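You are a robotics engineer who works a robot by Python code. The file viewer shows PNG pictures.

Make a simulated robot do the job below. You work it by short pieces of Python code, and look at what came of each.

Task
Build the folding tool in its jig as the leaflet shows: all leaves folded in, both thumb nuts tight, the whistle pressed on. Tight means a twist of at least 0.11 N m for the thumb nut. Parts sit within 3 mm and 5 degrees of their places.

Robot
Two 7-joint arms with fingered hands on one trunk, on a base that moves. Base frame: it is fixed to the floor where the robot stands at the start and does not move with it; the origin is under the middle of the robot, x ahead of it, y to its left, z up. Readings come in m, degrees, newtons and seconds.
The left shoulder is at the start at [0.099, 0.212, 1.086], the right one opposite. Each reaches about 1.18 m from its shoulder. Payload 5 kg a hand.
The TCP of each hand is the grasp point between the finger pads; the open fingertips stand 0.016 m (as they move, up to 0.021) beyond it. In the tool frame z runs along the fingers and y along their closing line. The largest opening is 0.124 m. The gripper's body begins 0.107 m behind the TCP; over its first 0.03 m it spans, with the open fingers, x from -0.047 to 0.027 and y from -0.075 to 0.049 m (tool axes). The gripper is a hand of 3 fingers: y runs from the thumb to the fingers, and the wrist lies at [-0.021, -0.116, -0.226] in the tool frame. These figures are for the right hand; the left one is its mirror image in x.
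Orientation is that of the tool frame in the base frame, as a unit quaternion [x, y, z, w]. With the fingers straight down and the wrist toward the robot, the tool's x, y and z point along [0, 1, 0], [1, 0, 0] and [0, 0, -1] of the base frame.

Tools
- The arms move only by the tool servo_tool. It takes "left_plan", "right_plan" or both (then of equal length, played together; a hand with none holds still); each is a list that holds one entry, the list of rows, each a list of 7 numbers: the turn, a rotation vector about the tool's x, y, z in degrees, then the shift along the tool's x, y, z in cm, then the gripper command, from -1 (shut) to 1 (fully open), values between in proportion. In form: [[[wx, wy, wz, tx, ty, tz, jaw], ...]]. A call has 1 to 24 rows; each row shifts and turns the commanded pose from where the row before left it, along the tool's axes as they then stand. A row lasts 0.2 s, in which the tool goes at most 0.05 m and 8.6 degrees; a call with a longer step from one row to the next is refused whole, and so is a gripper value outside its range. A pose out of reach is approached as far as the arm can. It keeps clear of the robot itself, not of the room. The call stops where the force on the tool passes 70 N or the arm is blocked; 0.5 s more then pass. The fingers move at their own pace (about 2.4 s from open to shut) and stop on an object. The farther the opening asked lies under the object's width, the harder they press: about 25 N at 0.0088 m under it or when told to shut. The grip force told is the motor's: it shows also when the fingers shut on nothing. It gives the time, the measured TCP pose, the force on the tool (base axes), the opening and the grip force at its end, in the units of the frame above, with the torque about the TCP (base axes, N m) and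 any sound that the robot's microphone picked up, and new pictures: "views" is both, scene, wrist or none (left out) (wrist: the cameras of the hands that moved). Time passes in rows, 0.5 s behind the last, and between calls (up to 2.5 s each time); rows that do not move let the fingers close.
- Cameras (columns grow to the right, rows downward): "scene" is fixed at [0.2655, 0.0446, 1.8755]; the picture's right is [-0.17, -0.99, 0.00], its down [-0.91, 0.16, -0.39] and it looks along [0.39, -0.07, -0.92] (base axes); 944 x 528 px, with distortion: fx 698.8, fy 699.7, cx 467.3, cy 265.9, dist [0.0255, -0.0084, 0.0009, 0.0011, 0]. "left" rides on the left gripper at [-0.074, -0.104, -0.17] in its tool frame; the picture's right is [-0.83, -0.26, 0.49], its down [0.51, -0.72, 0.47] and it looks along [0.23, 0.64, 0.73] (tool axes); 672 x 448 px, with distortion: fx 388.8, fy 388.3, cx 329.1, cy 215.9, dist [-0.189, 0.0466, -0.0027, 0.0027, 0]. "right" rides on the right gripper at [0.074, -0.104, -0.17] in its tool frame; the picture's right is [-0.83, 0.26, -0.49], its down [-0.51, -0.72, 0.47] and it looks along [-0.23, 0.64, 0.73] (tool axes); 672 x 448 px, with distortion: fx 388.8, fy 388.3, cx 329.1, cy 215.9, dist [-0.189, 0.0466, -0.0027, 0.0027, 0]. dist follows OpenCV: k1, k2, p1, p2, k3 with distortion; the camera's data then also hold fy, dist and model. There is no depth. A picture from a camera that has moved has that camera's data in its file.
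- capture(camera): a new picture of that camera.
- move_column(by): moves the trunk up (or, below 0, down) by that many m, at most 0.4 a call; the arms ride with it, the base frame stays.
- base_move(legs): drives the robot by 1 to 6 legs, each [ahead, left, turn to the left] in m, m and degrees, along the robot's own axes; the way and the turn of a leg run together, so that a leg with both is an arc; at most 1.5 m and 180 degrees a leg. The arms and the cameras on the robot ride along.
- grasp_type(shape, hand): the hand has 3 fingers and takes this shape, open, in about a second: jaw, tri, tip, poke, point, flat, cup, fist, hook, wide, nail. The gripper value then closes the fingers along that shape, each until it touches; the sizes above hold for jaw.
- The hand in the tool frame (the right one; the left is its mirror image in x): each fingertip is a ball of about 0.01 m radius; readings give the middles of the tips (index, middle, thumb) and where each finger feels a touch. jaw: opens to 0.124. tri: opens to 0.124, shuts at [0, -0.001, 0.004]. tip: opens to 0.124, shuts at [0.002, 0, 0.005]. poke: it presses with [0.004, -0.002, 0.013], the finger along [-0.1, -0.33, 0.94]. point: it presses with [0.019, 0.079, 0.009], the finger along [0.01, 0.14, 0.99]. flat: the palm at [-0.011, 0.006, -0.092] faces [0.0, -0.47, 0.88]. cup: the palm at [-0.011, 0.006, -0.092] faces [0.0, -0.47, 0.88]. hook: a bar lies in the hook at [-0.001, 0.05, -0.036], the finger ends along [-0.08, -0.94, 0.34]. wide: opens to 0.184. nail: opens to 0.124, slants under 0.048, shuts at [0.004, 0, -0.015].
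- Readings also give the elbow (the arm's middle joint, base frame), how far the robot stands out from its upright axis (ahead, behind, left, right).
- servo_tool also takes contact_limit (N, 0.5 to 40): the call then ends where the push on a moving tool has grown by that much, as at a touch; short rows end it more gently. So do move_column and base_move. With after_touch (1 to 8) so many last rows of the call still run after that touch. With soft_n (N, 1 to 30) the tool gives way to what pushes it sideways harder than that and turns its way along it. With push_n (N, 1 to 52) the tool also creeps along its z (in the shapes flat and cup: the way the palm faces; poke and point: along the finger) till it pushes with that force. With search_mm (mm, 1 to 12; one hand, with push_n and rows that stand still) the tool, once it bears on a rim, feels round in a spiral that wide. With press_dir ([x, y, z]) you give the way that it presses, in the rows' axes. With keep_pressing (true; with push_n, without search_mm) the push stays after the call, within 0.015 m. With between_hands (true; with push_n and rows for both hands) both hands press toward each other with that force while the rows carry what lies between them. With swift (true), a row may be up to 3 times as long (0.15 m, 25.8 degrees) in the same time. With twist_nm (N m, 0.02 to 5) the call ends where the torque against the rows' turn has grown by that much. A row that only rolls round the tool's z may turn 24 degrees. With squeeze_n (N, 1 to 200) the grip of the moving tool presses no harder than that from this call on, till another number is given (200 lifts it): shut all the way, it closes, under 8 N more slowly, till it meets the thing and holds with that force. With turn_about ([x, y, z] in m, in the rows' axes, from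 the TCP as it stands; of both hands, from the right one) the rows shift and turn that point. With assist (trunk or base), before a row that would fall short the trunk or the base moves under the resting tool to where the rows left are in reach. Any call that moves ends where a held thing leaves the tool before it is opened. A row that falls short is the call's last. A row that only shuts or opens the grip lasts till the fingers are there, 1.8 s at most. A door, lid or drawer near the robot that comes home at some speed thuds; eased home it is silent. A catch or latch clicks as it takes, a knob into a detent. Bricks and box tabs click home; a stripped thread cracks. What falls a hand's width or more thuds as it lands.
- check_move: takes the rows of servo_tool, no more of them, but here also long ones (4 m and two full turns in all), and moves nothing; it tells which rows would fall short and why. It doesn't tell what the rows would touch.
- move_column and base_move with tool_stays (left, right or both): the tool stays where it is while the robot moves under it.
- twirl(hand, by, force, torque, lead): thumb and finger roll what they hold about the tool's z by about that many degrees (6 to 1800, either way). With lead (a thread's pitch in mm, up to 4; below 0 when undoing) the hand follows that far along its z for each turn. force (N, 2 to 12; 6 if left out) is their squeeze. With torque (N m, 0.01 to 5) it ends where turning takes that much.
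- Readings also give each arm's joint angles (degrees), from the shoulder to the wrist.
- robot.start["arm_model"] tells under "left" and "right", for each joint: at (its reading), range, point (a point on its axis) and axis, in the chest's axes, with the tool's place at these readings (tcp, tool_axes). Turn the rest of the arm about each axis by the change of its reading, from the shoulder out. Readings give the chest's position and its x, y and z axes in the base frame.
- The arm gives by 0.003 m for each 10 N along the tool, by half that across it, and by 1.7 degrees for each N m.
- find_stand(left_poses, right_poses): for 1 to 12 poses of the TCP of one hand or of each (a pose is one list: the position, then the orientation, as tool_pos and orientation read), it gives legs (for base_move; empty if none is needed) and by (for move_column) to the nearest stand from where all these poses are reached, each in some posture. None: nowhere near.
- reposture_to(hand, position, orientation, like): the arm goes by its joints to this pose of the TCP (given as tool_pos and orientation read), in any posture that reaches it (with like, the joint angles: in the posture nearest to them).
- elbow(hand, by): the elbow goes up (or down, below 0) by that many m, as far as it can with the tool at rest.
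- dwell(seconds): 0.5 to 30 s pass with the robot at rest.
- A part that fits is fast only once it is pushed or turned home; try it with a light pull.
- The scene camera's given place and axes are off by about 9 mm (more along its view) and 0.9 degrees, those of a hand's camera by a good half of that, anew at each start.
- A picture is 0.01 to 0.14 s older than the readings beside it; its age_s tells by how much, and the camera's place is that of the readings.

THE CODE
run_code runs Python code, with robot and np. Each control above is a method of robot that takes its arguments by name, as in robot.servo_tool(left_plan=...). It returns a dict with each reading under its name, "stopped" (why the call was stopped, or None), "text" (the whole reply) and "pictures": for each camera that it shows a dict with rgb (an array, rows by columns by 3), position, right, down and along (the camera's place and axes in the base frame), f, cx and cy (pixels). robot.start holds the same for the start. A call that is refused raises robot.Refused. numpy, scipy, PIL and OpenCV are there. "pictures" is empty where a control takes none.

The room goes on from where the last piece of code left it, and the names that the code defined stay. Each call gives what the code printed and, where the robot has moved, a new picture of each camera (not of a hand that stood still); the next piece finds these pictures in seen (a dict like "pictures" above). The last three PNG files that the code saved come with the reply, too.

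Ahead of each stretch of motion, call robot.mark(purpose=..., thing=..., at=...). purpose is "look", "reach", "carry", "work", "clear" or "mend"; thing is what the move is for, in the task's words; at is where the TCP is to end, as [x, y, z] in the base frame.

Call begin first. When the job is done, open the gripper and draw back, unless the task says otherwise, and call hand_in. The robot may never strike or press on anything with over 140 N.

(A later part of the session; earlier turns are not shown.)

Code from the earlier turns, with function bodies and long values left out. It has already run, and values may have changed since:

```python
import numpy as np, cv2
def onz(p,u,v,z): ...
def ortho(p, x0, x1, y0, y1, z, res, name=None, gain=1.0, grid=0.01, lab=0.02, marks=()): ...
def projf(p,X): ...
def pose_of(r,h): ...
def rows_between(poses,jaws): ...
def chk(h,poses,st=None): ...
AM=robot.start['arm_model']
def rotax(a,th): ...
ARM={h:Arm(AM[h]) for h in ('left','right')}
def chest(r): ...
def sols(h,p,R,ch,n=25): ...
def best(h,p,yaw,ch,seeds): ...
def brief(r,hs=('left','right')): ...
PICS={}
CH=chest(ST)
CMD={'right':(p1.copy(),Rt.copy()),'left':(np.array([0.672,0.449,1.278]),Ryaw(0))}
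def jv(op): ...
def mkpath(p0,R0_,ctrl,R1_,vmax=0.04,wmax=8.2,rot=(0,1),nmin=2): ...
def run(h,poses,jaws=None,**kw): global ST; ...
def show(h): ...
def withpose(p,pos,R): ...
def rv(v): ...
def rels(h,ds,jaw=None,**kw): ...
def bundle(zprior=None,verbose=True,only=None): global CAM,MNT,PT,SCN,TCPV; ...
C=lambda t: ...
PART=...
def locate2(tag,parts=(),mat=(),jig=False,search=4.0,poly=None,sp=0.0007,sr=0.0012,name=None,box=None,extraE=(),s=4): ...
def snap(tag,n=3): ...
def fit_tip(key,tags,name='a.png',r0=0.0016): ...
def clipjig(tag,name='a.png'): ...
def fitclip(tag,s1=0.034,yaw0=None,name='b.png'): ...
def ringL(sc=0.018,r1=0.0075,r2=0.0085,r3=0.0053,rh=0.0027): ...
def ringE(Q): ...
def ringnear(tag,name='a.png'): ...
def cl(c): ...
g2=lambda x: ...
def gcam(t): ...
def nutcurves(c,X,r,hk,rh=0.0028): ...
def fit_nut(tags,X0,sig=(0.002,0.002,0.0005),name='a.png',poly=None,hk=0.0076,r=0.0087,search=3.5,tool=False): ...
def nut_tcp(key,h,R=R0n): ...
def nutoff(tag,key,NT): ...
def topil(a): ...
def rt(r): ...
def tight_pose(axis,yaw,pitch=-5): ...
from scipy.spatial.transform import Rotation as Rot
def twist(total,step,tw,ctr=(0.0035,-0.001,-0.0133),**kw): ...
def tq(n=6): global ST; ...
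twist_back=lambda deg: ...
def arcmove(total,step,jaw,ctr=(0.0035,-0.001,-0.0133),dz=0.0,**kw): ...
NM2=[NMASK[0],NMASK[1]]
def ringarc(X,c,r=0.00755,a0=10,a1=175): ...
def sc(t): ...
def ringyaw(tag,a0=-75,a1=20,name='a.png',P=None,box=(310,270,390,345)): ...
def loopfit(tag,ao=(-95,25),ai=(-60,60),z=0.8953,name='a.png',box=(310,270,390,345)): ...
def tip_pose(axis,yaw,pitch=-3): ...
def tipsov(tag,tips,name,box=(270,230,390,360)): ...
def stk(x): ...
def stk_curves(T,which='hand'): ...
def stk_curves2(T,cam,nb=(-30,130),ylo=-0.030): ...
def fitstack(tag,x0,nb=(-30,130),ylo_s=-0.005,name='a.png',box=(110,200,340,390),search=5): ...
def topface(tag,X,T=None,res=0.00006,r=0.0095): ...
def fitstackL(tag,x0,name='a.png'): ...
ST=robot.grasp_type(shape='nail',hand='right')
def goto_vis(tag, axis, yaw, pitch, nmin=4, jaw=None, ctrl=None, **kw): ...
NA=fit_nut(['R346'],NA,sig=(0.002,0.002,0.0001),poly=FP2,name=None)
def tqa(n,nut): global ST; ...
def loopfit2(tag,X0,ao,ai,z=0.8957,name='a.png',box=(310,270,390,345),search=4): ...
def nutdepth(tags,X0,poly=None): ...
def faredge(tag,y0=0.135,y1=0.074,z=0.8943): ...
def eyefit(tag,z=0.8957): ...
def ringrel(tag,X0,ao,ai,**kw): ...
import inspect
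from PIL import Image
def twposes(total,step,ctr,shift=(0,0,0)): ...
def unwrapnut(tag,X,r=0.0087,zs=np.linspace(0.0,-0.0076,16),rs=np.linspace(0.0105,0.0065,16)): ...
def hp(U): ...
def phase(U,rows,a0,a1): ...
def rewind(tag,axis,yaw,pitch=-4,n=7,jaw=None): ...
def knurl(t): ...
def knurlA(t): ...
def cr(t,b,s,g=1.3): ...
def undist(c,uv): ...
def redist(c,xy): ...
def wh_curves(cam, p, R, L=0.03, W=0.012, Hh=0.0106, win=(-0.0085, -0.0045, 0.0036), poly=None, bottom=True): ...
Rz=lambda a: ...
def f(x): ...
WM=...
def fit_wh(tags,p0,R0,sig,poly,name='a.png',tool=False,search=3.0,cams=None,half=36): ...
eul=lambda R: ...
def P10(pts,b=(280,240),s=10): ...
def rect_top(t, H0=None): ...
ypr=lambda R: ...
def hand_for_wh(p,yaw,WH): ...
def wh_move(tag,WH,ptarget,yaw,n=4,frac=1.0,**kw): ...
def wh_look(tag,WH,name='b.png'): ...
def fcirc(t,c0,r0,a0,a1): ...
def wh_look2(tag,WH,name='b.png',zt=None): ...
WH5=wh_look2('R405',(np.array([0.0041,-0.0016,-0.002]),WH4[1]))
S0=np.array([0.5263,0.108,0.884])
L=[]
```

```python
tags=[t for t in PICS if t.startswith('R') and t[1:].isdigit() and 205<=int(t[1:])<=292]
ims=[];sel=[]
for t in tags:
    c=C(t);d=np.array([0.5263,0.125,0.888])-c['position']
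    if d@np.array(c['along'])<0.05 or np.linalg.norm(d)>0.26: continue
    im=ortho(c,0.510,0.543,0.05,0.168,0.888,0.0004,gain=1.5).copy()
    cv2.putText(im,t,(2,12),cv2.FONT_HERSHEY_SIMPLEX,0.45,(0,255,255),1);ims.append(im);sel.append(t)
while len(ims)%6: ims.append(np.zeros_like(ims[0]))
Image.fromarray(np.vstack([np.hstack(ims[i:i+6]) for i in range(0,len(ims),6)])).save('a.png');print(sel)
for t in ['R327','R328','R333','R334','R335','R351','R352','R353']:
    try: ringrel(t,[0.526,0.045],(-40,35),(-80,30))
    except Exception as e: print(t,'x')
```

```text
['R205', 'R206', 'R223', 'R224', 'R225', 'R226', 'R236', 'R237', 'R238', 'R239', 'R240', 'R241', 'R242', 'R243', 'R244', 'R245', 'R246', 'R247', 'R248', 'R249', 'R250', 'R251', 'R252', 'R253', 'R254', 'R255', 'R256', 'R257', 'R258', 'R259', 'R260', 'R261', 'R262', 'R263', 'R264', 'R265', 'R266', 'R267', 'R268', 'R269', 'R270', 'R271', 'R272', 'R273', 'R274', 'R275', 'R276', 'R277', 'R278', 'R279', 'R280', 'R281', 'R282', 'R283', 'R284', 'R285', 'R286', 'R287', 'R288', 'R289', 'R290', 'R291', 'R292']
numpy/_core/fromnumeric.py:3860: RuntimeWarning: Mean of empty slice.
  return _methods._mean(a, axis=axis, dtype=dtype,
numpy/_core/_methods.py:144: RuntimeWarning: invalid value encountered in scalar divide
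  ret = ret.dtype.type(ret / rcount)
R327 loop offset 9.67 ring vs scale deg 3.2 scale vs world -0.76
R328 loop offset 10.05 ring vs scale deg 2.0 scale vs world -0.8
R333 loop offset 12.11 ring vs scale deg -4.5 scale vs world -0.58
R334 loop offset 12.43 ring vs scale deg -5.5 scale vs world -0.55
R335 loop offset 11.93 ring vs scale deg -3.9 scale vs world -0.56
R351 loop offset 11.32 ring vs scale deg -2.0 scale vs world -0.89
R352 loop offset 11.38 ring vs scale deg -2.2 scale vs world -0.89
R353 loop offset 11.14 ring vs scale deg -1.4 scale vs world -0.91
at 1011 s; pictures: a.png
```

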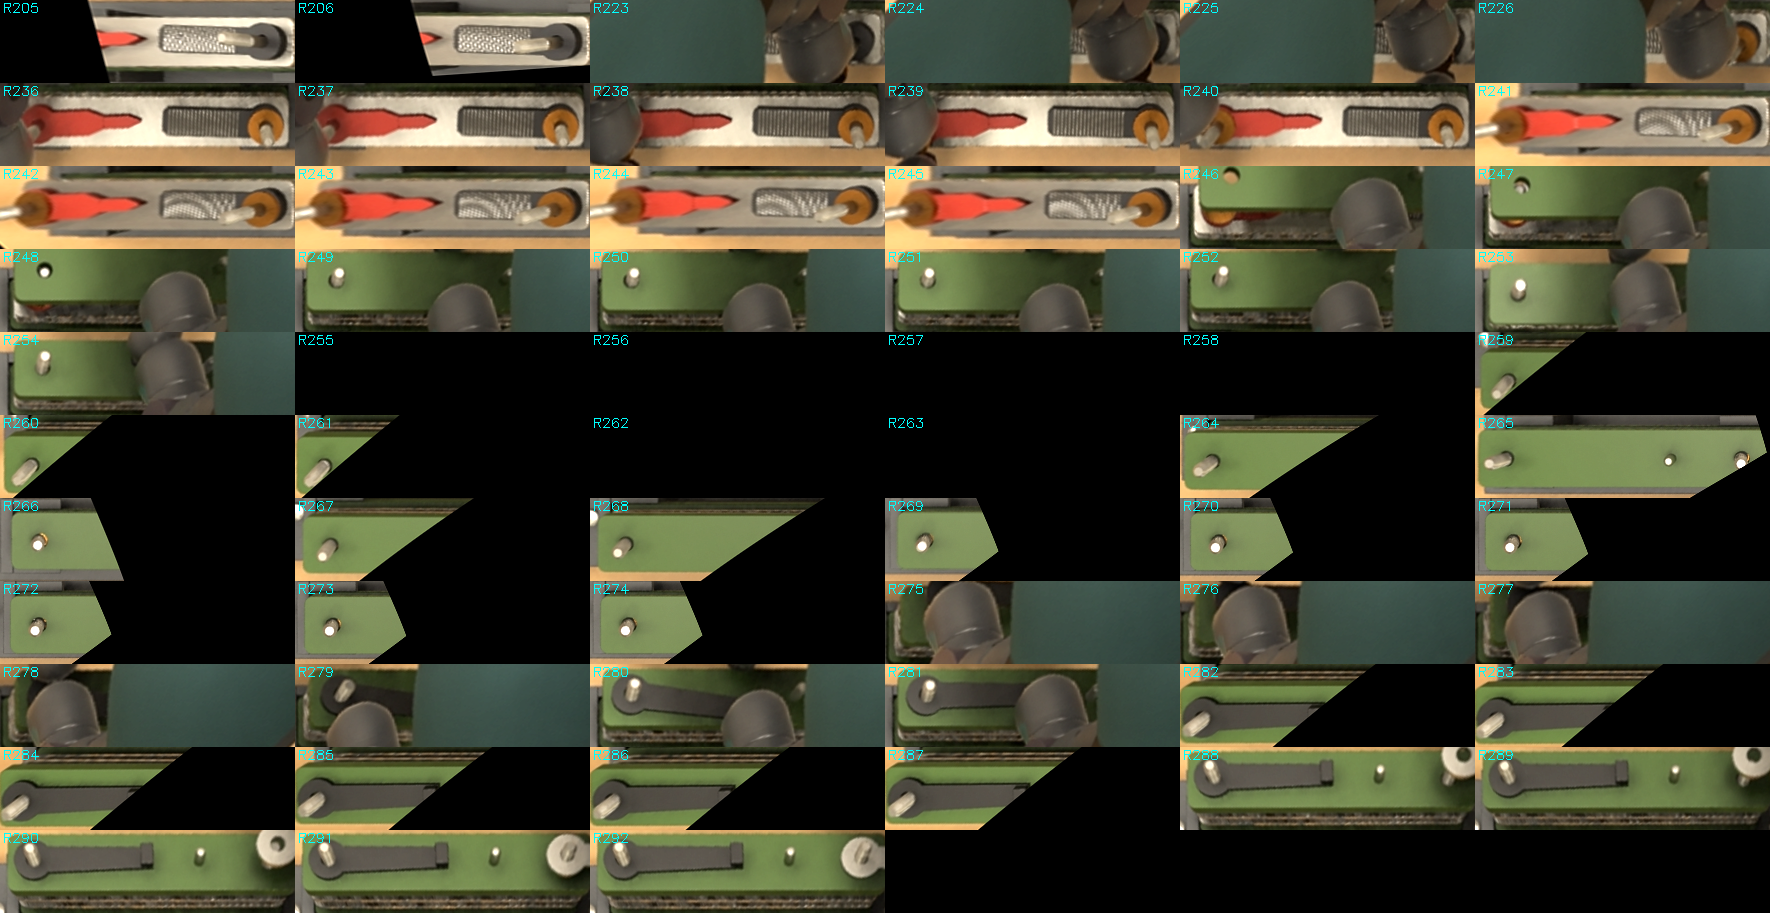

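```python
import types
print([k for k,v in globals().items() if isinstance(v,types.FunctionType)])
print({k:np.round(v,4).tolist() for k,v in PT.items()})
print(MNT['right'][0],MNT['right'][1]);print(ST['chest position'],ST['chest axes'],ST['stands out'])
s=CAM['SR389']
for u,v in [(300,464),(450,438),(594,414),(560,270)]: print(onz(s,u,v,0.85))
for k in ['blue','opener','wrench','yellow','red','file','liner1','top']:
    P=PART[k];o=np.vstack([np.atleast_2d(x) for x in P['out']]);print(k,P['t'],P['p'],o.min(0).round(4),o.max(0).round(4),len(P['out']))
```

```text
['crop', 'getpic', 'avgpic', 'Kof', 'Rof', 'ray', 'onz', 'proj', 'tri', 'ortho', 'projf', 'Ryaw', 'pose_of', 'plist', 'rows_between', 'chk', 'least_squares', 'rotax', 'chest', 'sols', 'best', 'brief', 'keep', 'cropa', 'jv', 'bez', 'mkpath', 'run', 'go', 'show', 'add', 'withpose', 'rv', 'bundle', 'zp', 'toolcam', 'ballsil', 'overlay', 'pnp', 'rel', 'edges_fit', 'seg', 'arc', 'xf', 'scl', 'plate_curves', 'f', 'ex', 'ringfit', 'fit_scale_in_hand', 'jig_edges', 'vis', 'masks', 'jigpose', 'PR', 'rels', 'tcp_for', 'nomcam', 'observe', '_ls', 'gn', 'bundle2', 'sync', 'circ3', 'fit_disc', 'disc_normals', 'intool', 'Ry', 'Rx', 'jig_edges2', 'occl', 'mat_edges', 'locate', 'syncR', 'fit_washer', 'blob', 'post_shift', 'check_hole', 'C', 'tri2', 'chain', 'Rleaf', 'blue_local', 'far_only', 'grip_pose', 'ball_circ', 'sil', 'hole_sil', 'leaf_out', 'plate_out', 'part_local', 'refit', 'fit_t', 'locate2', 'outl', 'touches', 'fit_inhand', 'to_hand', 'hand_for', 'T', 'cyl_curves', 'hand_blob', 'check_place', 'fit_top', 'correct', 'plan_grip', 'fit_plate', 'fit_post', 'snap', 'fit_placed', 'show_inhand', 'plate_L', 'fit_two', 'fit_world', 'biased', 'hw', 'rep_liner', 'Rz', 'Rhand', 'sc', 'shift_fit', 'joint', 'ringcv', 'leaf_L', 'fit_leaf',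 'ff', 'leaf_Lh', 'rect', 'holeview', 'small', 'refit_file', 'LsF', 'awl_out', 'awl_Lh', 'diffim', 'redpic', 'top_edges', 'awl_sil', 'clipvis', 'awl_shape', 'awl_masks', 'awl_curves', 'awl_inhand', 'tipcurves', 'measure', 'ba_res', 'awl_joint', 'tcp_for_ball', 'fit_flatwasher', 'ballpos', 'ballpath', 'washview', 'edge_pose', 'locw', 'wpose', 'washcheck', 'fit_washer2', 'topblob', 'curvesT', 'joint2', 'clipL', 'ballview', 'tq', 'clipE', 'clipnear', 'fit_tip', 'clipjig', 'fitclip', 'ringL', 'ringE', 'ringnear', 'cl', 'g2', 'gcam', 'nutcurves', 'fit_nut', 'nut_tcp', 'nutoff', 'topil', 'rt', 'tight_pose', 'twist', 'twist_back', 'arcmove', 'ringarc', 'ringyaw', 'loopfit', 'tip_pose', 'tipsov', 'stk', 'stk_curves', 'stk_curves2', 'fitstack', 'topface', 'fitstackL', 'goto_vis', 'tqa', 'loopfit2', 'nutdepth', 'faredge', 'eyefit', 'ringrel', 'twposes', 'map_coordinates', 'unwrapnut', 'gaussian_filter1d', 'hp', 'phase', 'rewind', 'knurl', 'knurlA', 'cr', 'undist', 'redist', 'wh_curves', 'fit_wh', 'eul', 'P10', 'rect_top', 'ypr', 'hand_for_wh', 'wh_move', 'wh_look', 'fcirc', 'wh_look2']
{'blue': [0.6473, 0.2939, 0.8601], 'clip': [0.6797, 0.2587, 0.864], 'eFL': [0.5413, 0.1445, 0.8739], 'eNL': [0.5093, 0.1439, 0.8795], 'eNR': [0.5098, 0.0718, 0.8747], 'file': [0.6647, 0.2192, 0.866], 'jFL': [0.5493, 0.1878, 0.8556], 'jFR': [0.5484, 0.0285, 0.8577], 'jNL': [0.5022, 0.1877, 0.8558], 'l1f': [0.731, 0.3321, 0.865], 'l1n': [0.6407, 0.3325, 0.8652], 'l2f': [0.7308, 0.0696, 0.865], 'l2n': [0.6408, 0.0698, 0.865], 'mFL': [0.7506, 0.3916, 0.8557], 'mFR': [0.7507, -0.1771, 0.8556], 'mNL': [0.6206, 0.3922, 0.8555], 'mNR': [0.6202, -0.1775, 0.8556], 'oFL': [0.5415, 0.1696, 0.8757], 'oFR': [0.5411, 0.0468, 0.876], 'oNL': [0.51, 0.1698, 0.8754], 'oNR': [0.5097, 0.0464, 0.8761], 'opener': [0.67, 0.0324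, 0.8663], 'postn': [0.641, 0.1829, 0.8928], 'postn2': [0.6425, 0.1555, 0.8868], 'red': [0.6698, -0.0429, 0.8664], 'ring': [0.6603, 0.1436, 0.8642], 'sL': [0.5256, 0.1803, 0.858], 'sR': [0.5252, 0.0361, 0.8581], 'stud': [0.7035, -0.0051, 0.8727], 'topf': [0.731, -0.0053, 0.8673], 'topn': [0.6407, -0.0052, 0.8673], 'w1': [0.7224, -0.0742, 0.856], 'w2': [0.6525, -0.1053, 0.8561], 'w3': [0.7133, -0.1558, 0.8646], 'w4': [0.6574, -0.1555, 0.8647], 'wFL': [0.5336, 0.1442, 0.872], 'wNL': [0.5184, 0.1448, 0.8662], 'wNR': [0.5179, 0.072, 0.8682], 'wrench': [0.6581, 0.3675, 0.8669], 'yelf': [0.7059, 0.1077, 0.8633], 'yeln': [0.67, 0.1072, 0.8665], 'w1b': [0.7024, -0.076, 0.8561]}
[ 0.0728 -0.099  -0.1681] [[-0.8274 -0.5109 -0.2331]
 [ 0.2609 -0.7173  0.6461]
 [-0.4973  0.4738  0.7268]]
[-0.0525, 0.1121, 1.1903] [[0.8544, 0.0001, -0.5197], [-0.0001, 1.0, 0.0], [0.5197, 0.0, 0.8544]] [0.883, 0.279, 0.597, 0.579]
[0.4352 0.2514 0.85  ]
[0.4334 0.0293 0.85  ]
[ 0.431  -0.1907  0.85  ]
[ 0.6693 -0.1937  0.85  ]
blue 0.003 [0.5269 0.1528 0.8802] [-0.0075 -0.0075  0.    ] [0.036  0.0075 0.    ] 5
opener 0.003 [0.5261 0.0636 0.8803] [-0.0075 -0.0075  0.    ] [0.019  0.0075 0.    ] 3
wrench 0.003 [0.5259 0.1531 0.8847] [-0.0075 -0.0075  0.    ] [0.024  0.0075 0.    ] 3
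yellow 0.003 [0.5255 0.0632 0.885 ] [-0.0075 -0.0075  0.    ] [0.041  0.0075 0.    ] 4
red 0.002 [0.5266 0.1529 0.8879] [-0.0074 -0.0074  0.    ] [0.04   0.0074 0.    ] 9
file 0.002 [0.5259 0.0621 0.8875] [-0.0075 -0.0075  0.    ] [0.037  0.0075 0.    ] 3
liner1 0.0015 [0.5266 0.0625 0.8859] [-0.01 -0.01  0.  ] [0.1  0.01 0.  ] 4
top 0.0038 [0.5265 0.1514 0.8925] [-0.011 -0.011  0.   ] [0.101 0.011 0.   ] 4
at 1011 s; pictures: none, as the robot has not moved
```

```python
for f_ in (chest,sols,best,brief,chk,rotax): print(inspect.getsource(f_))
print(type(ARM),type(AM),type(CH))
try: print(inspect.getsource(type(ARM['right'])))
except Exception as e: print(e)
ims=[]
for t in ['R236','R243']: ims.append(ortho(C(t),0.510,0.543,0.05,0.168,0.8882,0.0001,gain=1.3))
# last open views of layers 1 and 2
def vis_tags(lo,hi,z):
    out=[]
    for i in range(lo,hi):
        t='R%d'%i
        if t not in CAM: continue
        c=C(t);d=np.array([0.5263,0.108,z])-c['position']
        if d@np.array(c['along'])<0.05 or np.linalg.norm(d)>0.28: continue
        im=ortho(c,0.510,0.543,0.05,0.168,z,0.0004,gain=1.5).copy();cv2.putText(im,t,(2,12),cv2.FONT_HERSHEY_SIMPLEX,0.45,(0,255,255),1);out.append(im)
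    while len(out)%6: out.append(np.zeros_like(out[0]))
    return np.vstack([np.hstack(out[i:i+6]) for i in range(0,len(out),6)])
Image.fromarray(vis_tags(60,176,0.883)).save('a.png')
Image.fromarray(np.vstack(ims)).save('b.png')
```

```text
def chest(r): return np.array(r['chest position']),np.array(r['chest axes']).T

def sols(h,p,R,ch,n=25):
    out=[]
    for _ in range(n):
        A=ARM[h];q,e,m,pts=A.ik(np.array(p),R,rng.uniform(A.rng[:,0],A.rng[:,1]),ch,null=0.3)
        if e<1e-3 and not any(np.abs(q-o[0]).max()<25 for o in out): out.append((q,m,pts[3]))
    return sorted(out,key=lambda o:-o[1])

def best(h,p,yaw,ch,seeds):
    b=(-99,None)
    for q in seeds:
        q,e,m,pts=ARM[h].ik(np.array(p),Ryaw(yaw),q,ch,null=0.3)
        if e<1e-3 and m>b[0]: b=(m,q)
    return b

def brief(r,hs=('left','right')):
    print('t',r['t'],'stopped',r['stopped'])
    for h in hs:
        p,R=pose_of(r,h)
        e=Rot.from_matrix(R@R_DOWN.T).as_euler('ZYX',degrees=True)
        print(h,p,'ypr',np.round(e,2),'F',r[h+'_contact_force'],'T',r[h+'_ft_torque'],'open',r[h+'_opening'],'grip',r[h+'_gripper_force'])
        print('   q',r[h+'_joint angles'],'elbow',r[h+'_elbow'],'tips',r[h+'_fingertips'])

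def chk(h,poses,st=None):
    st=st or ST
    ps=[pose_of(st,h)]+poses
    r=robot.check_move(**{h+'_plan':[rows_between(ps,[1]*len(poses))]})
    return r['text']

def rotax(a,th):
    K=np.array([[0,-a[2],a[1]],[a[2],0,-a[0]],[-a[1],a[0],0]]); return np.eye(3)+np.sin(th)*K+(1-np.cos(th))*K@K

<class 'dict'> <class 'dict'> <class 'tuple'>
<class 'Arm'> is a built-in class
at 1011 s; pictures: a.png, b.png
```

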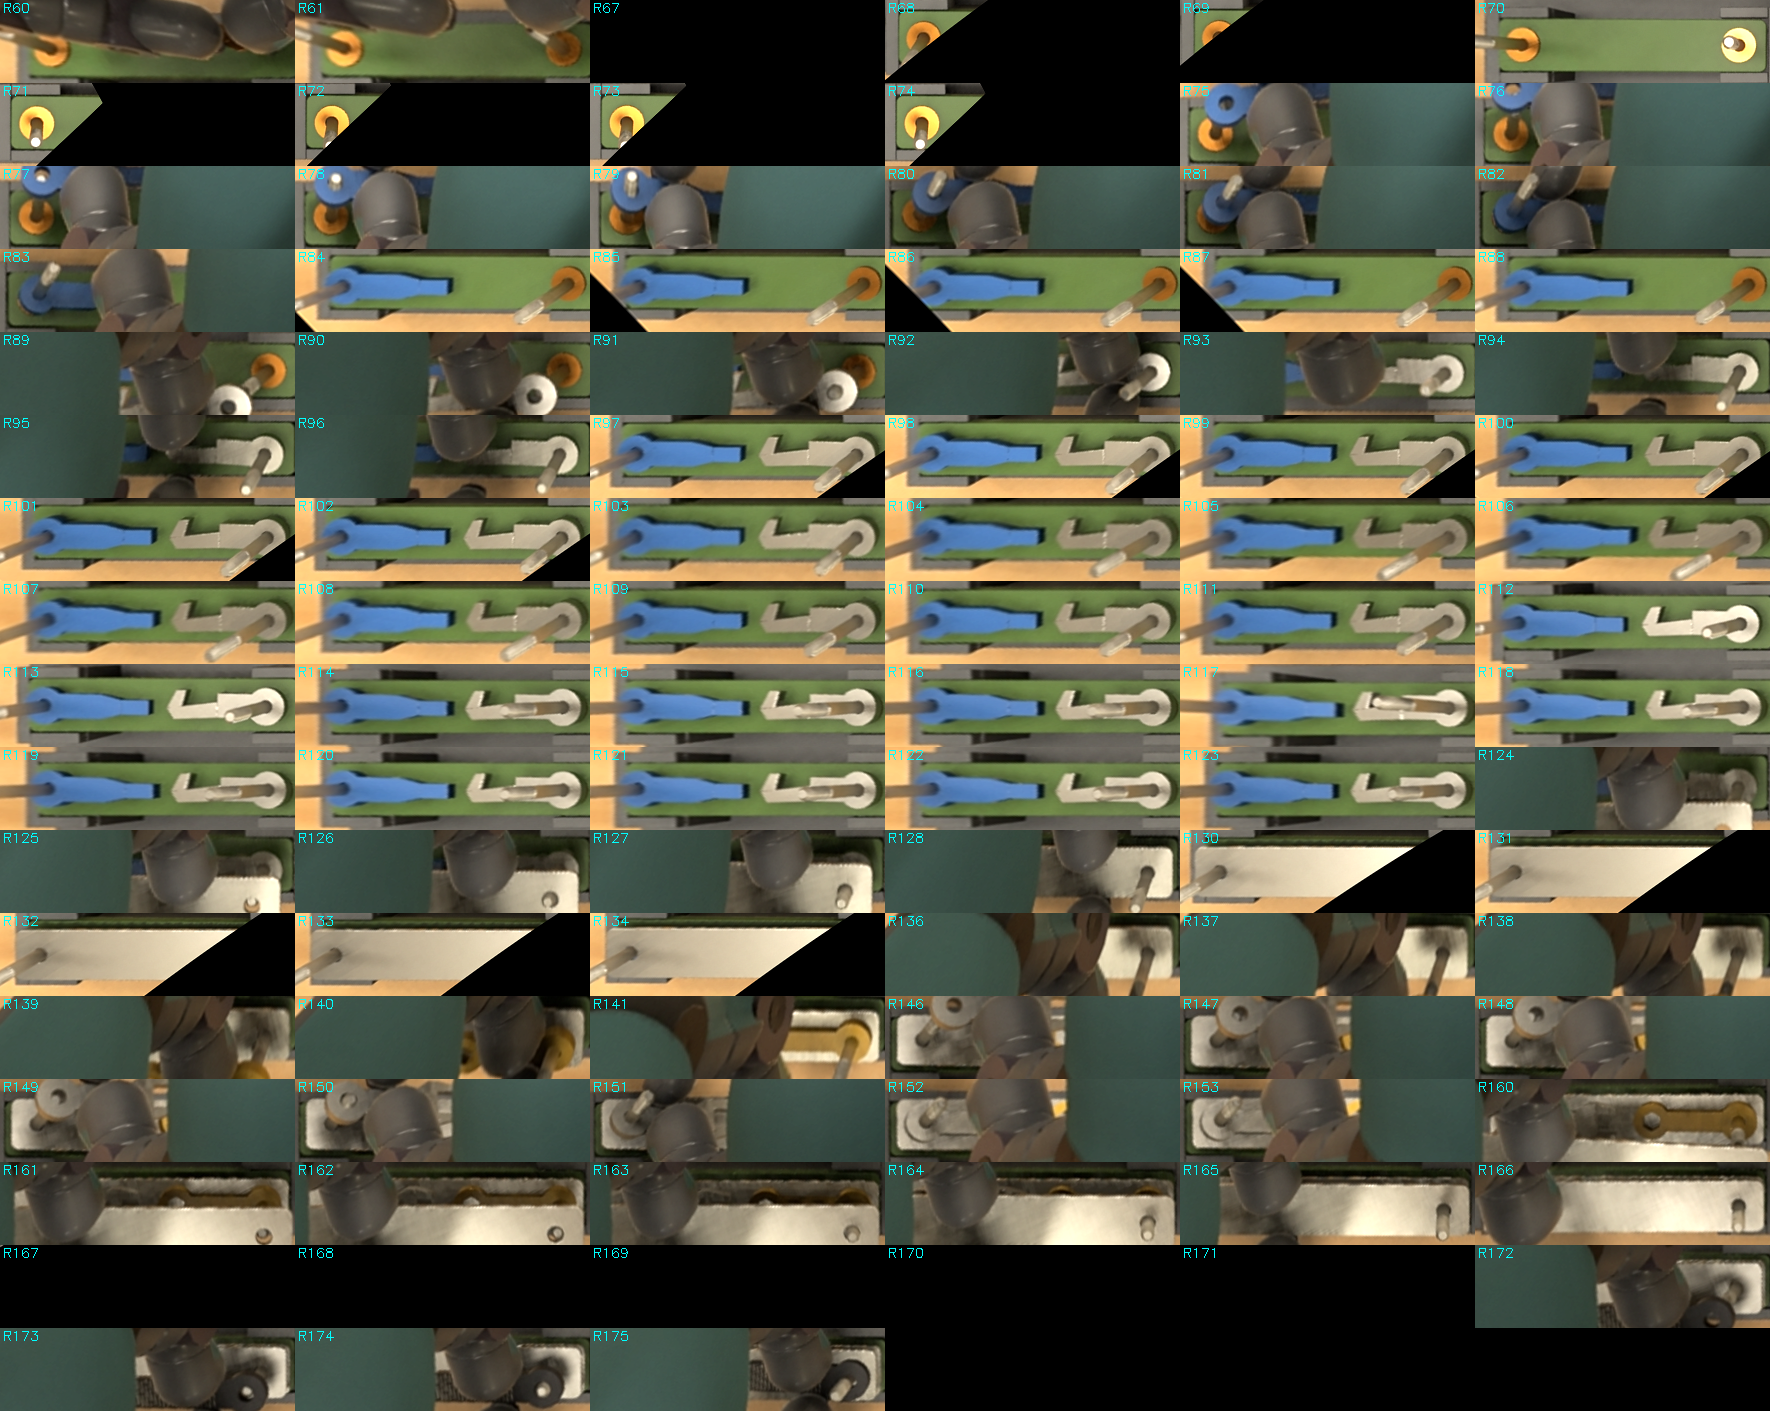

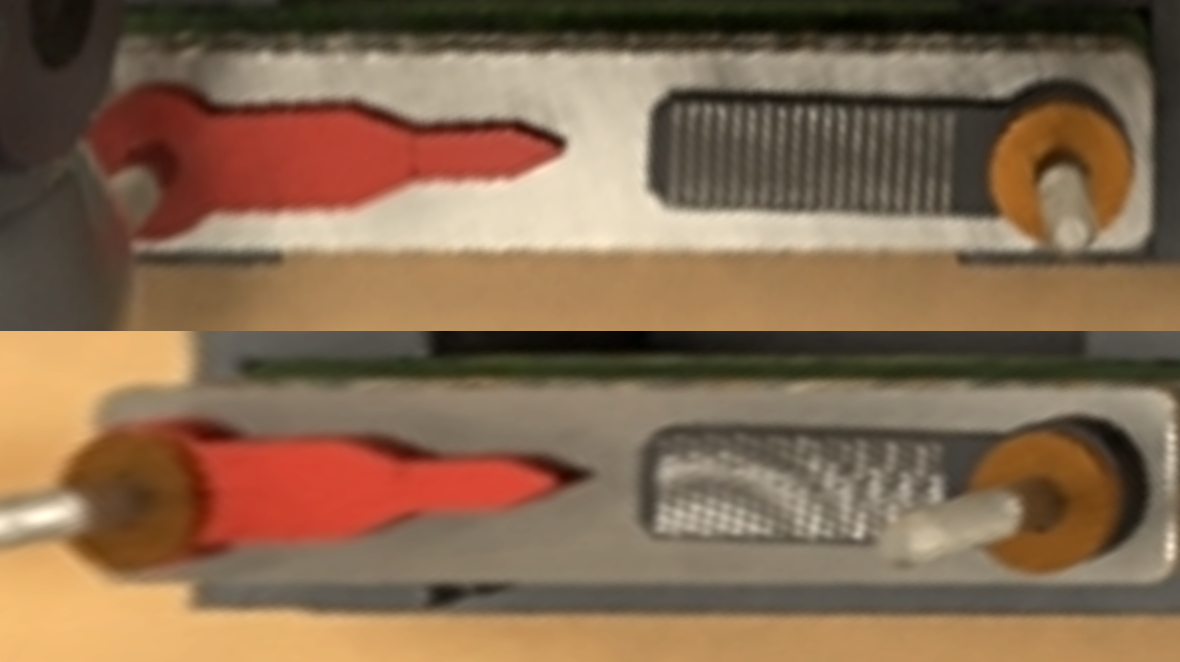

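```python
print([m for m in dir(ARM['right']) if not m.startswith('_')])
chs=chest(ST);q0=np.array(ST['right_joint angles']);p0,R0_=pose_of(ST,'right')
q,e,m,pts=ARM['right'].ik(p0,R0_,q0,chs,null=0.0);print(q.round(1),e,m,np.round(pts,3))
```

```text
['R', 'ax', 'fk', 'ik', 'pt', 'q0', 'rng', 'tcp']
[ 124.2   40.4 -102.9  128.1   45.7  -78.9  103.2] 2.671650234168665e-06 15.884600613352603 [[-0.035 -0.016  1.18 ]
 [-0.035 -0.1    1.18 ]
 [ 0.074 -0.193  1.185]
 [ 0.352 -0.383  1.191]
 [ 0.392 -0.245  1.163]
 [ 0.403  0.05   1.111]
 [ 0.437  0.052  1.068]]
at 1011 s; pictures: none, as the robot has not moved
```

```python
S0=np.array([0.5263,0.108,0.8835]);cm,cR=MNT['right'];pic=PICS['R407']
HB=np.array([[x,y,z] for x in (-0.037,0,0.031) for y in (-0.07,-0.035,0,0.03,0.06) for z in (-0.159,-0.12,-0.08,-0.04,-0.005)]+[[x,y,z] for x in (-0.05,0.03) for y in (-0.1,-0.075) for z in (-0.137,-0.2)])
SP_=np.array([[x,y,z] for x in (0.502,0.526,0.55) for y in np.linspace(0.028,0.188,9) for z in (0.855,0.88,0.905) if not(z>0.88 and (x!=0.526 or y>0.165))])
def tabdist(P):
    P=np.atleast_2d(P);dx=np.clip(0.433-P[:,0],0,None);dz=np.clip(P[:,2]-0.85,0,None);dy=np.clip(-0.195-P[:,1],0,None);return np.sqrt(dx**2+dz**2+dy**2)
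def viewpose(D,az,el,u,v,roll):
    az,el=np.radians(az),np.radians(el);Cw=S0+D*np.array([np.cos(el)*np.cos(az),np.cos(el)*np.sin(az),np.sin(el)])
    los=(S0-Cw)/D;dc=np.r_[undist(pic,[[u,v]])[0],1];dt=cR@dc/np.linalg.norm(dc)
    a=np.cross(R0_@dt,los);Rm=rv(a/np.linalg.norm(a)*np.arctan2(np.linalg.norm(a),(R0_@dt)@los))@R0_
    R=rv(los*np.radians(roll))@Rm;return Cw-R@cm,R,Cw
def clear(p,R,pts):
    H_=HB@R.T+p;Cw=p+R@cm
    fa=np.linspace(pts[4],pts[5],7);rad=np.array([0.06,0.075,0.075,0.075,0.06,0.055,0.05])
    return min(tabdist(H_).min(),tabdist(Cw)[0]-0.022,(tabdist(fa)-rad).min(),tabdist(pts[6])[0]-0.05),np.linalg.norm(H_[:,None]-SP_[None],axis=2).min()
res=[]
for az in (150,205,215,230):
  for D in (0.15,0.19):
    for u in (140,220,300,380):
      for v in (50,110,180,260):
        for roll in range(-90,91,15):
            p,R,Cw=viewpose(D,az,2.0,u,v,roll)
            H_=HB@R.T+p
            if tabdist(H_).min()<0.02 or np.linalg.norm(H_[:,None]-SP_[None],axis=2).min()<0.025: continue
            c=withpose(pic,Cw,R@cR);K=np.array([[0.5263,y,z] for y in (0.05,0.08,0.11,0.14,0.165) for z in (0.865,0.9)]);uv=projf(c,K)
            if uv.min()<8 or uv[:,0].max()>660 or uv[:,1].max()>438: continue
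            if any(cv2.pointPolygonTest(np.float32(NM2[0]),(float(a),float(b)),True)>-6 for a,b in uv): continue
            res.append((np.degrees(Rot.from_matrix(R@R0_.T).magnitude()),az,D,u,v,roll))
res.sort();print(len(res))
out=[]
for r_ in res[:160]:
    p,R,Cw=viewpose(r_[2],r_[1],2.0,*r_[3:]);q=q0.copy();w=Rot.from_matrix(R@R0_.T).as_rotvec();ok=True
    for k in np.linspace(0.2,1,5):
        q,e,m,pts=ARM['right'].ik(p0+(p-p0)*k+[0,0,0.08*np.sin(np.pi*k)],rv(w*k)@R0_,q,chs,null=0.1,it=40)
    if e<1e-3:
        ct,cs=clear(p,R,pts);out.append((r_,p,R,q));print(np.round(r_,2),p.round(3),'margin %.0f'%m,'table %.3f stack %.3f'%(ct,cs),'wrist',pts[5].round(2),'elbow',pts[3].round(2),q.round(0))
    if len(out)>28: break
```

```text
26
[ 81.25 150.     0.19 220.   180.   -60.  ] [0.499 0.057 0.947] margin 0 table 0.046 stack 0.027 wrist [0.3  0.21 0.98] elbow [0.38 0.03 1.38] [ 150.  -13. -142.  123.   60. -115.  104.]
[ 84.21 215.     0.19 140.   110.   -75.  ] [ 0.571 -0.     0.949] margin 10 table 0.033 stack 0.031 wrist [ 0.33 -0.08  0.96] elbow [ 0.23 -0.49  1.08] [ 102.   59. -104.  134.  -44.  -63.   66.]
[ 86.22 230.     0.19 140.   110.   -75.  ] [0.602 0.011 0.936] margin 17 table 0.021 stack 0.035 wrist [ 0.39 -0.12  0.96] elbow [ 0.19 -0.51  1.07] [ 96.  62. -93. 127. -53. -38.  83.]
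[ 91.67 150.     0.19 140.   260.   -60.  ] [0.517 0.098 0.981] margin 0 table 0.060 stack 0.046 wrist [0.29 0.21 0.97] elbow [0.35 0.09 1.4 ] [ 155.  -21. -146.  124.   52. -115.  103.]
[ 91.9  150.     0.19 220.   180.   -75.  ] [0.508 0.073 0.96 ] margin 0 table 0.060 stack 0.030 wrist [0.31 0.24 0.99] elbow [0.38 0.03 1.37] [ 150.  -13. -141.  120.   59. -115.   85.]
[ 97.21 215.     0.19 140.   110.   -90.  ] [0.56  0.017 0.976] margin 8 table 0.052 stack 0.040 wrist [ 0.32 -0.06  0.97] elbow [ 0.24 -0.48  1.09] [ 106.   56. -107.  136.  -48.  -66.   53.]
[ 98.82 230.     0.19 140.   110.   -90.  ] [0.589 0.023 0.965] margin 15 table 0.027 stack 0.036 wrist [ 0.37 -0.11  0.97] elbow [ 0.2  -0.5   1.08] [100.  62. -97. 129. -57. -41.  72.]
[ 98.82 230.     0.15 140.   110.   -90.  ] [0.615 0.053 0.964] margin 18 table 0.017 stack 0.027 wrist [ 0.4  -0.08  0.96] elbow [ 0.24 -0.48  1.08] [102.  57. -98. 126. -54. -42.  70.]
[100.35 205.     0.19 140.   180.   -90.  ] [0.54  0.05  0.981] margin 6 table 0.066 stack 0.026 wrist [ 0.3  -0.03  0.97] elbow [ 0.28 -0.45  1.09] [ 107.   51. -109.  138.  -46.  -71.   46.]
[100.62 215.     0.19 140.   180.   -90.  ] [0.555 0.047 0.975] margin 9 table 0.052 stack 0.028 wrist [ 0.33 -0.07  0.97] elbow [ 0.23 -0.49  1.09] [ 104.   58. -105.  135.  -52.  -55.   59.]
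[100.68 150.     0.19 140.   260.   -75.  ] [0.53  0.12  0.982] margin 0 table 0.060 stack 0.045 wrist [0.3  0.23 0.98] elbow [0.37 0.06 1.38] [ 151.  -16. -142.  122.   45. -115.   81.]
[102.04 230.     0.19 140.   180.   -90.  ] [0.578 0.048 0.965] margin 17 table 0.027 stack 0.026 wrist [ 0.39 -0.12  0.96] elbow [ 0.19 -0.51  1.07] [ 95.  62. -91. 127. -69. -31.  86.]
[103.41 150.     0.19 220.   180.   -90.  ] [0.519 0.091 0.967] margin 0 table 0.060 stack 0.029 wrist [0.33 0.26 0.98] elbow [0.39 0.04 1.36] [ 148.  -14. -140.  117.   57. -115.   67.]
[103.41 150.     0.15 220.   180.   -90.  ] [0.554 0.071 0.966] margin 0 table 0.031 stack 0.026 wrist [0.36 0.24 0.98] elbow [ 0.4  -0.    1.35] [ 146.   -9. -140.  115.   50. -115.   63.]
[108.05 150.     0.19 140.   180.   -90.  ] [0.515 0.11  0.997] margin 0 table 0.060 stack 0.058 wrist [0.31 0.25 0.97] elbow [0.35 0.11 1.39] [ 154.  -23. -144.  118.   58. -115.   76.]
[108.05 150.     0.15 140.   180.   -90.  ] [0.55  0.09  0.995] margin 0 table 0.031 stack 0.049 wrist [0.34 0.23 0.97] elbow [0.37 0.07 1.38] [ 151.  -18. -146.  117.   51. -115.   72.]
[110.66 150.     0.15 140.   260.   -90.  ] [0.577 0.122 0.974] margin 0 table 0.031 stack 0.036 wrist [0.35 0.23 0.98] elbow [ 0.42 -0.04  1.32] [ 141.   -4. -136.  117.   28. -115.   49.]
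[110.66 150.     0.19 140.   260.   -90.  ] [0.542 0.142 0.975] margin 0 table 0.060 stack 0.041 wrist [0.31 0.25 0.98] elbow [0.4  0.02 1.35] [ 146.  -11. -138.  119.   38. -115.   57.]
at 1011 s; pictures: none, as the robot has not moved
```

```python
pv,Rv,Cv=viewpose(0.19,216,0.8,135,110,-90);print(pv,Cv,Rv.round(2))
p0,R0_=pose_of(ST,'right');CMD['right']=(TCPV['R407'][0].copy(),R0_);p0=CMD['right'][0]
ps=mkpath(p0,R0_,[p0+[0,0,0.05],p0+[0,0,0.10],pv+[-0.005,0.02,0.05],pv],Rv,0.02,7.5,(0.2,1.0),4);print(len(ps))
q=q0.copy()
for p,R in ps:
    q,e,m,pts=ARM['right'].ik(p,R,q,chs,null=0.0);ct,cs=clear(p,R,pts)
    print(p.round(3),'rot %.0f'%np.degrees(Rot.from_matrix(R@R0_.T).magnitude()),'table %.3f stack %.3f'%(ct,cs),'cam',(p+R@cm).round(3),'wrist',pts[5].round(2),'elbow',pts[3].round(2),'m %.0f'%m)
r=robot.check_move(right_plan=[rows_between(ps,[jv(0.021)]*(len(ps)-1))]);print(r['text'])
```

```text
[0.5593 0.0154 0.9763] [ 0.3726 -0.0037  0.8862] [[-0.06  0.18  0.98]
 [ 0.58  0.81 -0.11]
 [-0.82  0.56 -0.15]]
21
[0.527 0.086 0.892] rot 0 table 0.041 stack 0.009 cam [0.431 0.148 1.066] wrist [0.4  0.05 1.11] elbow [ 0.35 -0.38  1.19] m 16
[0.527 0.086 0.893] rot 0 table 0.042 stack 0.008 cam [0.431 0.148 1.067] wrist [0.4  0.05 1.11] elbow [ 0.35 -0.38  1.19] m 16
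[0.527 0.086 0.895] rot 0 table 0.045 stack 0.005 cam [0.431 0.148 1.069] wrist [0.4  0.05 1.11] elbow [ 0.35 -0.38  1.19] m 16
[0.527 0.086 0.9  ] rot 0 table 0.049 stack 0.003 cam [0.431 0.148 1.074] wrist [0.4  0.05 1.12] elbow [ 0.35 -0.38  1.2 ] m 16
[0.527 0.086 0.906] rot 0 table 0.056 stack 0.003 cam [0.431 0.147 1.08 ] wrist [0.4  0.05 1.13] elbow [ 0.35 -0.38  1.2 ] m 16
[0.527 0.085 0.915] rot 1 table 0.063 stack 0.011 cam [0.427 0.149 1.086] wrist [0.4  0.05 1.13] elbow [ 0.35 -0.38  1.2 ] m 15
[0.527 0.085 0.925] rot 6 table 0.070 stack 0.022 cam [0.415 0.152 1.087] wrist [0.39 0.06 1.14] elbow [ 0.35 -0.38  1.21] m 14
[0.528 0.084 0.937] rot 13 table 0.078 stack 0.037 cam [0.399 0.155 1.084] wrist [0.37 0.06 1.14] elbow [ 0.36 -0.37  1.22] m 12
[0.529 0.081 0.949] rot 20 table 0.083 stack 0.047 cam [0.384 0.155 1.079] wrist [0.36 0.06 1.14] elbow [ 0.36 -0.37  1.23] m 10
[0.531 0.078 0.962] rot 27 table 0.087 stack 0.055 cam [0.371 0.152 1.072] wrist [0.34 0.06 1.13] elbow [ 0.36 -0.37  1.24] m 8
[0.534 0.073 0.973] rot 34 table 0.091 stack 0.060 cam [0.36  0.145 1.063] wrist [0.33 0.06 1.13] elbow [ 0.36 -0.37  1.25] m 7
[0.537 0.067 0.984] rot 42 table 0.095 stack 0.062 cam [0.353 0.134 1.053] wrist [0.32 0.05 1.12] elbow [ 0.35 -0.37  1.26] m 5
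[0.541 0.058 0.992] rot 49 table 0.097 stack 0.063 cam [0.348 0.12  1.039] wrist [0.32 0.04 1.11] elbow [ 0.35 -0.38  1.26] m 4
[0.546 0.048 0.998] rot 56 table 0.097 stack 0.056 cam [0.347 0.102 1.023] wrist [0.31 0.02 1.09] elbow [ 0.34 -0.38  1.26] m 3
[0.551 0.037 0.998] rot 63 table 0.093 stack 0.046 cam [0.348 0.082 1.001] wrist [0.31 0.01 1.08] elbow [ 0.33 -0.39  1.26] m 3
[0.555 0.028 0.994] rot 70 table 0.085 stack 0.038 cam [0.35  0.062 0.976] wrist [ 0.31 -0.01  1.05] elbow [ 0.33 -0.4   1.26] m 3
[0.557 0.023 0.989] rot 78 table 0.077 stack 0.036 cam [0.354 0.044 0.95 ] wrist [ 0.31 -0.02  1.03] elbow [ 0.33 -0.41  1.25] m 4
[0.558 0.019 0.984] rot 85 table 0.070 stack 0.040 cam [0.359 0.027 0.925] wrist [ 0.31 -0.04  1.  ] elbow [ 0.33 -0.41  1.25] m 5
[0.559 0.017 0.98 ] rot 92 table 0.064 stack 0.039 cam [0.365 0.011 0.903] wrist [ 0.31 -0.05  0.98] elbow [ 0.33 -0.41  1.24] m 7
[0.559 0.016 0.977] rot 96 table 0.052 stack 0.040 cam [ 0.371 -0.     0.89 ] wrist [ 0.32 -0.06  0.97] elbow [ 0.33 -0.41  1.24] m 4
[0.559 0.015 0.976] rot 98 table 0.048 stack 0.040 cam [ 0.373 -0.004  0.886] wrist [ 0.32 -0.07  0.96] elbow [ 0.33 -0.41  1.24] m 4
every row is in reach
right fingertips at the last pose, as now bent (base frame): [[0.55, 0.037, 0.987], [0.504, 0.011, 0.994], [0.54, 0.001, 0.964]]
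at 1011 s; pictures: scene
```

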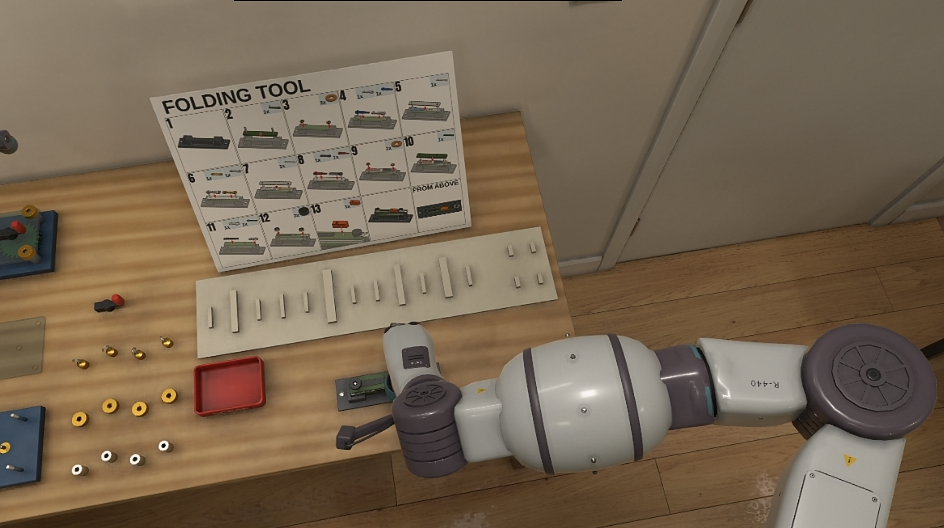

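```python
robot.mark(purpose='look',thing='leaves of the folding tool',at=[float(v) for v in pv.round(4)])
run('right',ps,jv(0.021))
show('right')
snap('R408',n=6)
c=C('R408');u,v=np.round(projf(c,S0)[0]).astype(int);print(u,v,c['position'])
```

```text
t 1015.2 right [0.5593 0.0158 0.9759] -cmd mm [ 0.   0.4 -0.4] ypr [ 77.31 -34.02 -79.45] F [0.7, 0.7, -0.8] T [0.02, 0.0, 0.02] open 0.021 grip 0.0
   q [120.2, 52.8, -124.5, 135.6, -49.5, -72.8, 63.0] elbow [0.2775, -0.4651, 1.1513] tips [[0.0045, 0.0211, -0.0133], [-0.0129, -0.0042, -0.0562], [0.0025, -0.0227, -0.0163]]
    ["right joints allow a turn about the tool's z of: [230.0, -220.0]"]
136 111 [ 0.3721 -0.0027  0.8868]
at 1015 s; pictures: scene, right
```

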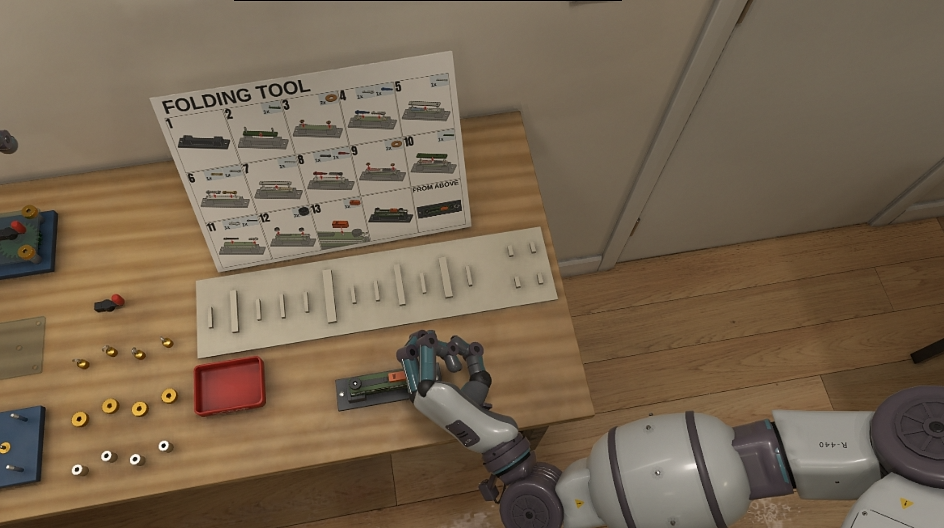

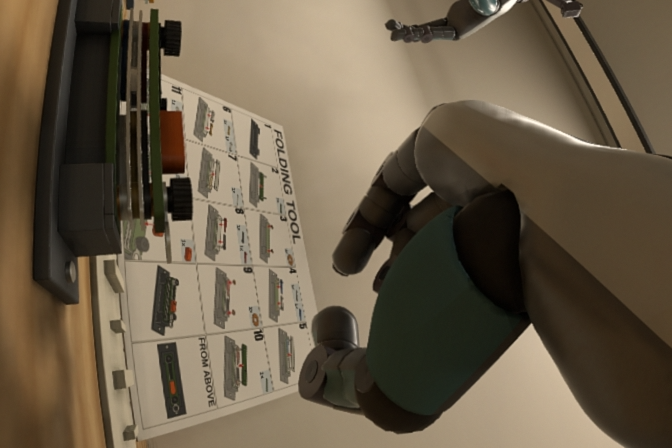

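```python
tp,tR,_=locate2('R408',mat=(),jig=True,poly=NM2,name='c.png',box=(20,0,220,320),s=4)
def side(c,x,y0=0.168,y1=0.036,z0=0.868,z1=0.908,res=0.00007,gain=3.0,gam=0.7):
    ys=np.arange(y0,y1,-res);zs=np.arange(z1,z0,-res);Z,Y=np.meshgrid(zs,ys,indexing='ij')
    uv=projf(c,np.c_[np.full(Y.size,x),Y.ravel(),Z.ravel()]).reshape(Y.shape+(2,)).astype(np.float32)
    im=cv2.remap(np.asarray(c['rgb'],np.float32),uv[...,0],uv[...,1],cv2.INTER_CUBIC)
    im=np.clip((np.maximum(im,0)/255*gain)**gam*255,0,255).astype(np.uint8)
    for y in np.arange(0.04,0.17,0.005):
        u=int(round((y0-y)/res));cv2.line(im,(u,0),(u,10),(0,255,255),1)
        if round(y*1000)%10==0: cv2.putText(im,'%.0f'%(y*1000),(u-14,26),cv2.FONT_HERSHEY_SIMPLEX,0.5,(0,255,255),1)
    for z in np.arange(0.87,0.908,0.005):
        v=int(round((z1-z)/res));cv2.line(im,(0,v),(10,v),(0,255,255),1);cv2.putText(im,'%.0f'%(z*1000),(12,v+4),cv2.FONT_HERSHEY_SIMPLEX,0.45,(0,255,255),1)
    return im
c=C('R408')
Image.fromarray(np.vstack([side(c,0.5263,gain=1.6,gam=0.8),side(c,0.5263,gain=5,gam=0.7)])).save('a.png')
```

```text
edge rms px 0.26 med 0.18 n 141 used 123
R408 tcp [0.564  0.0152 0.976 ] d [ 4.7  -0.56  0.1  -0.03 -0.01 -0.02]
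at 1015 s; pictures: c.png, a.png
```

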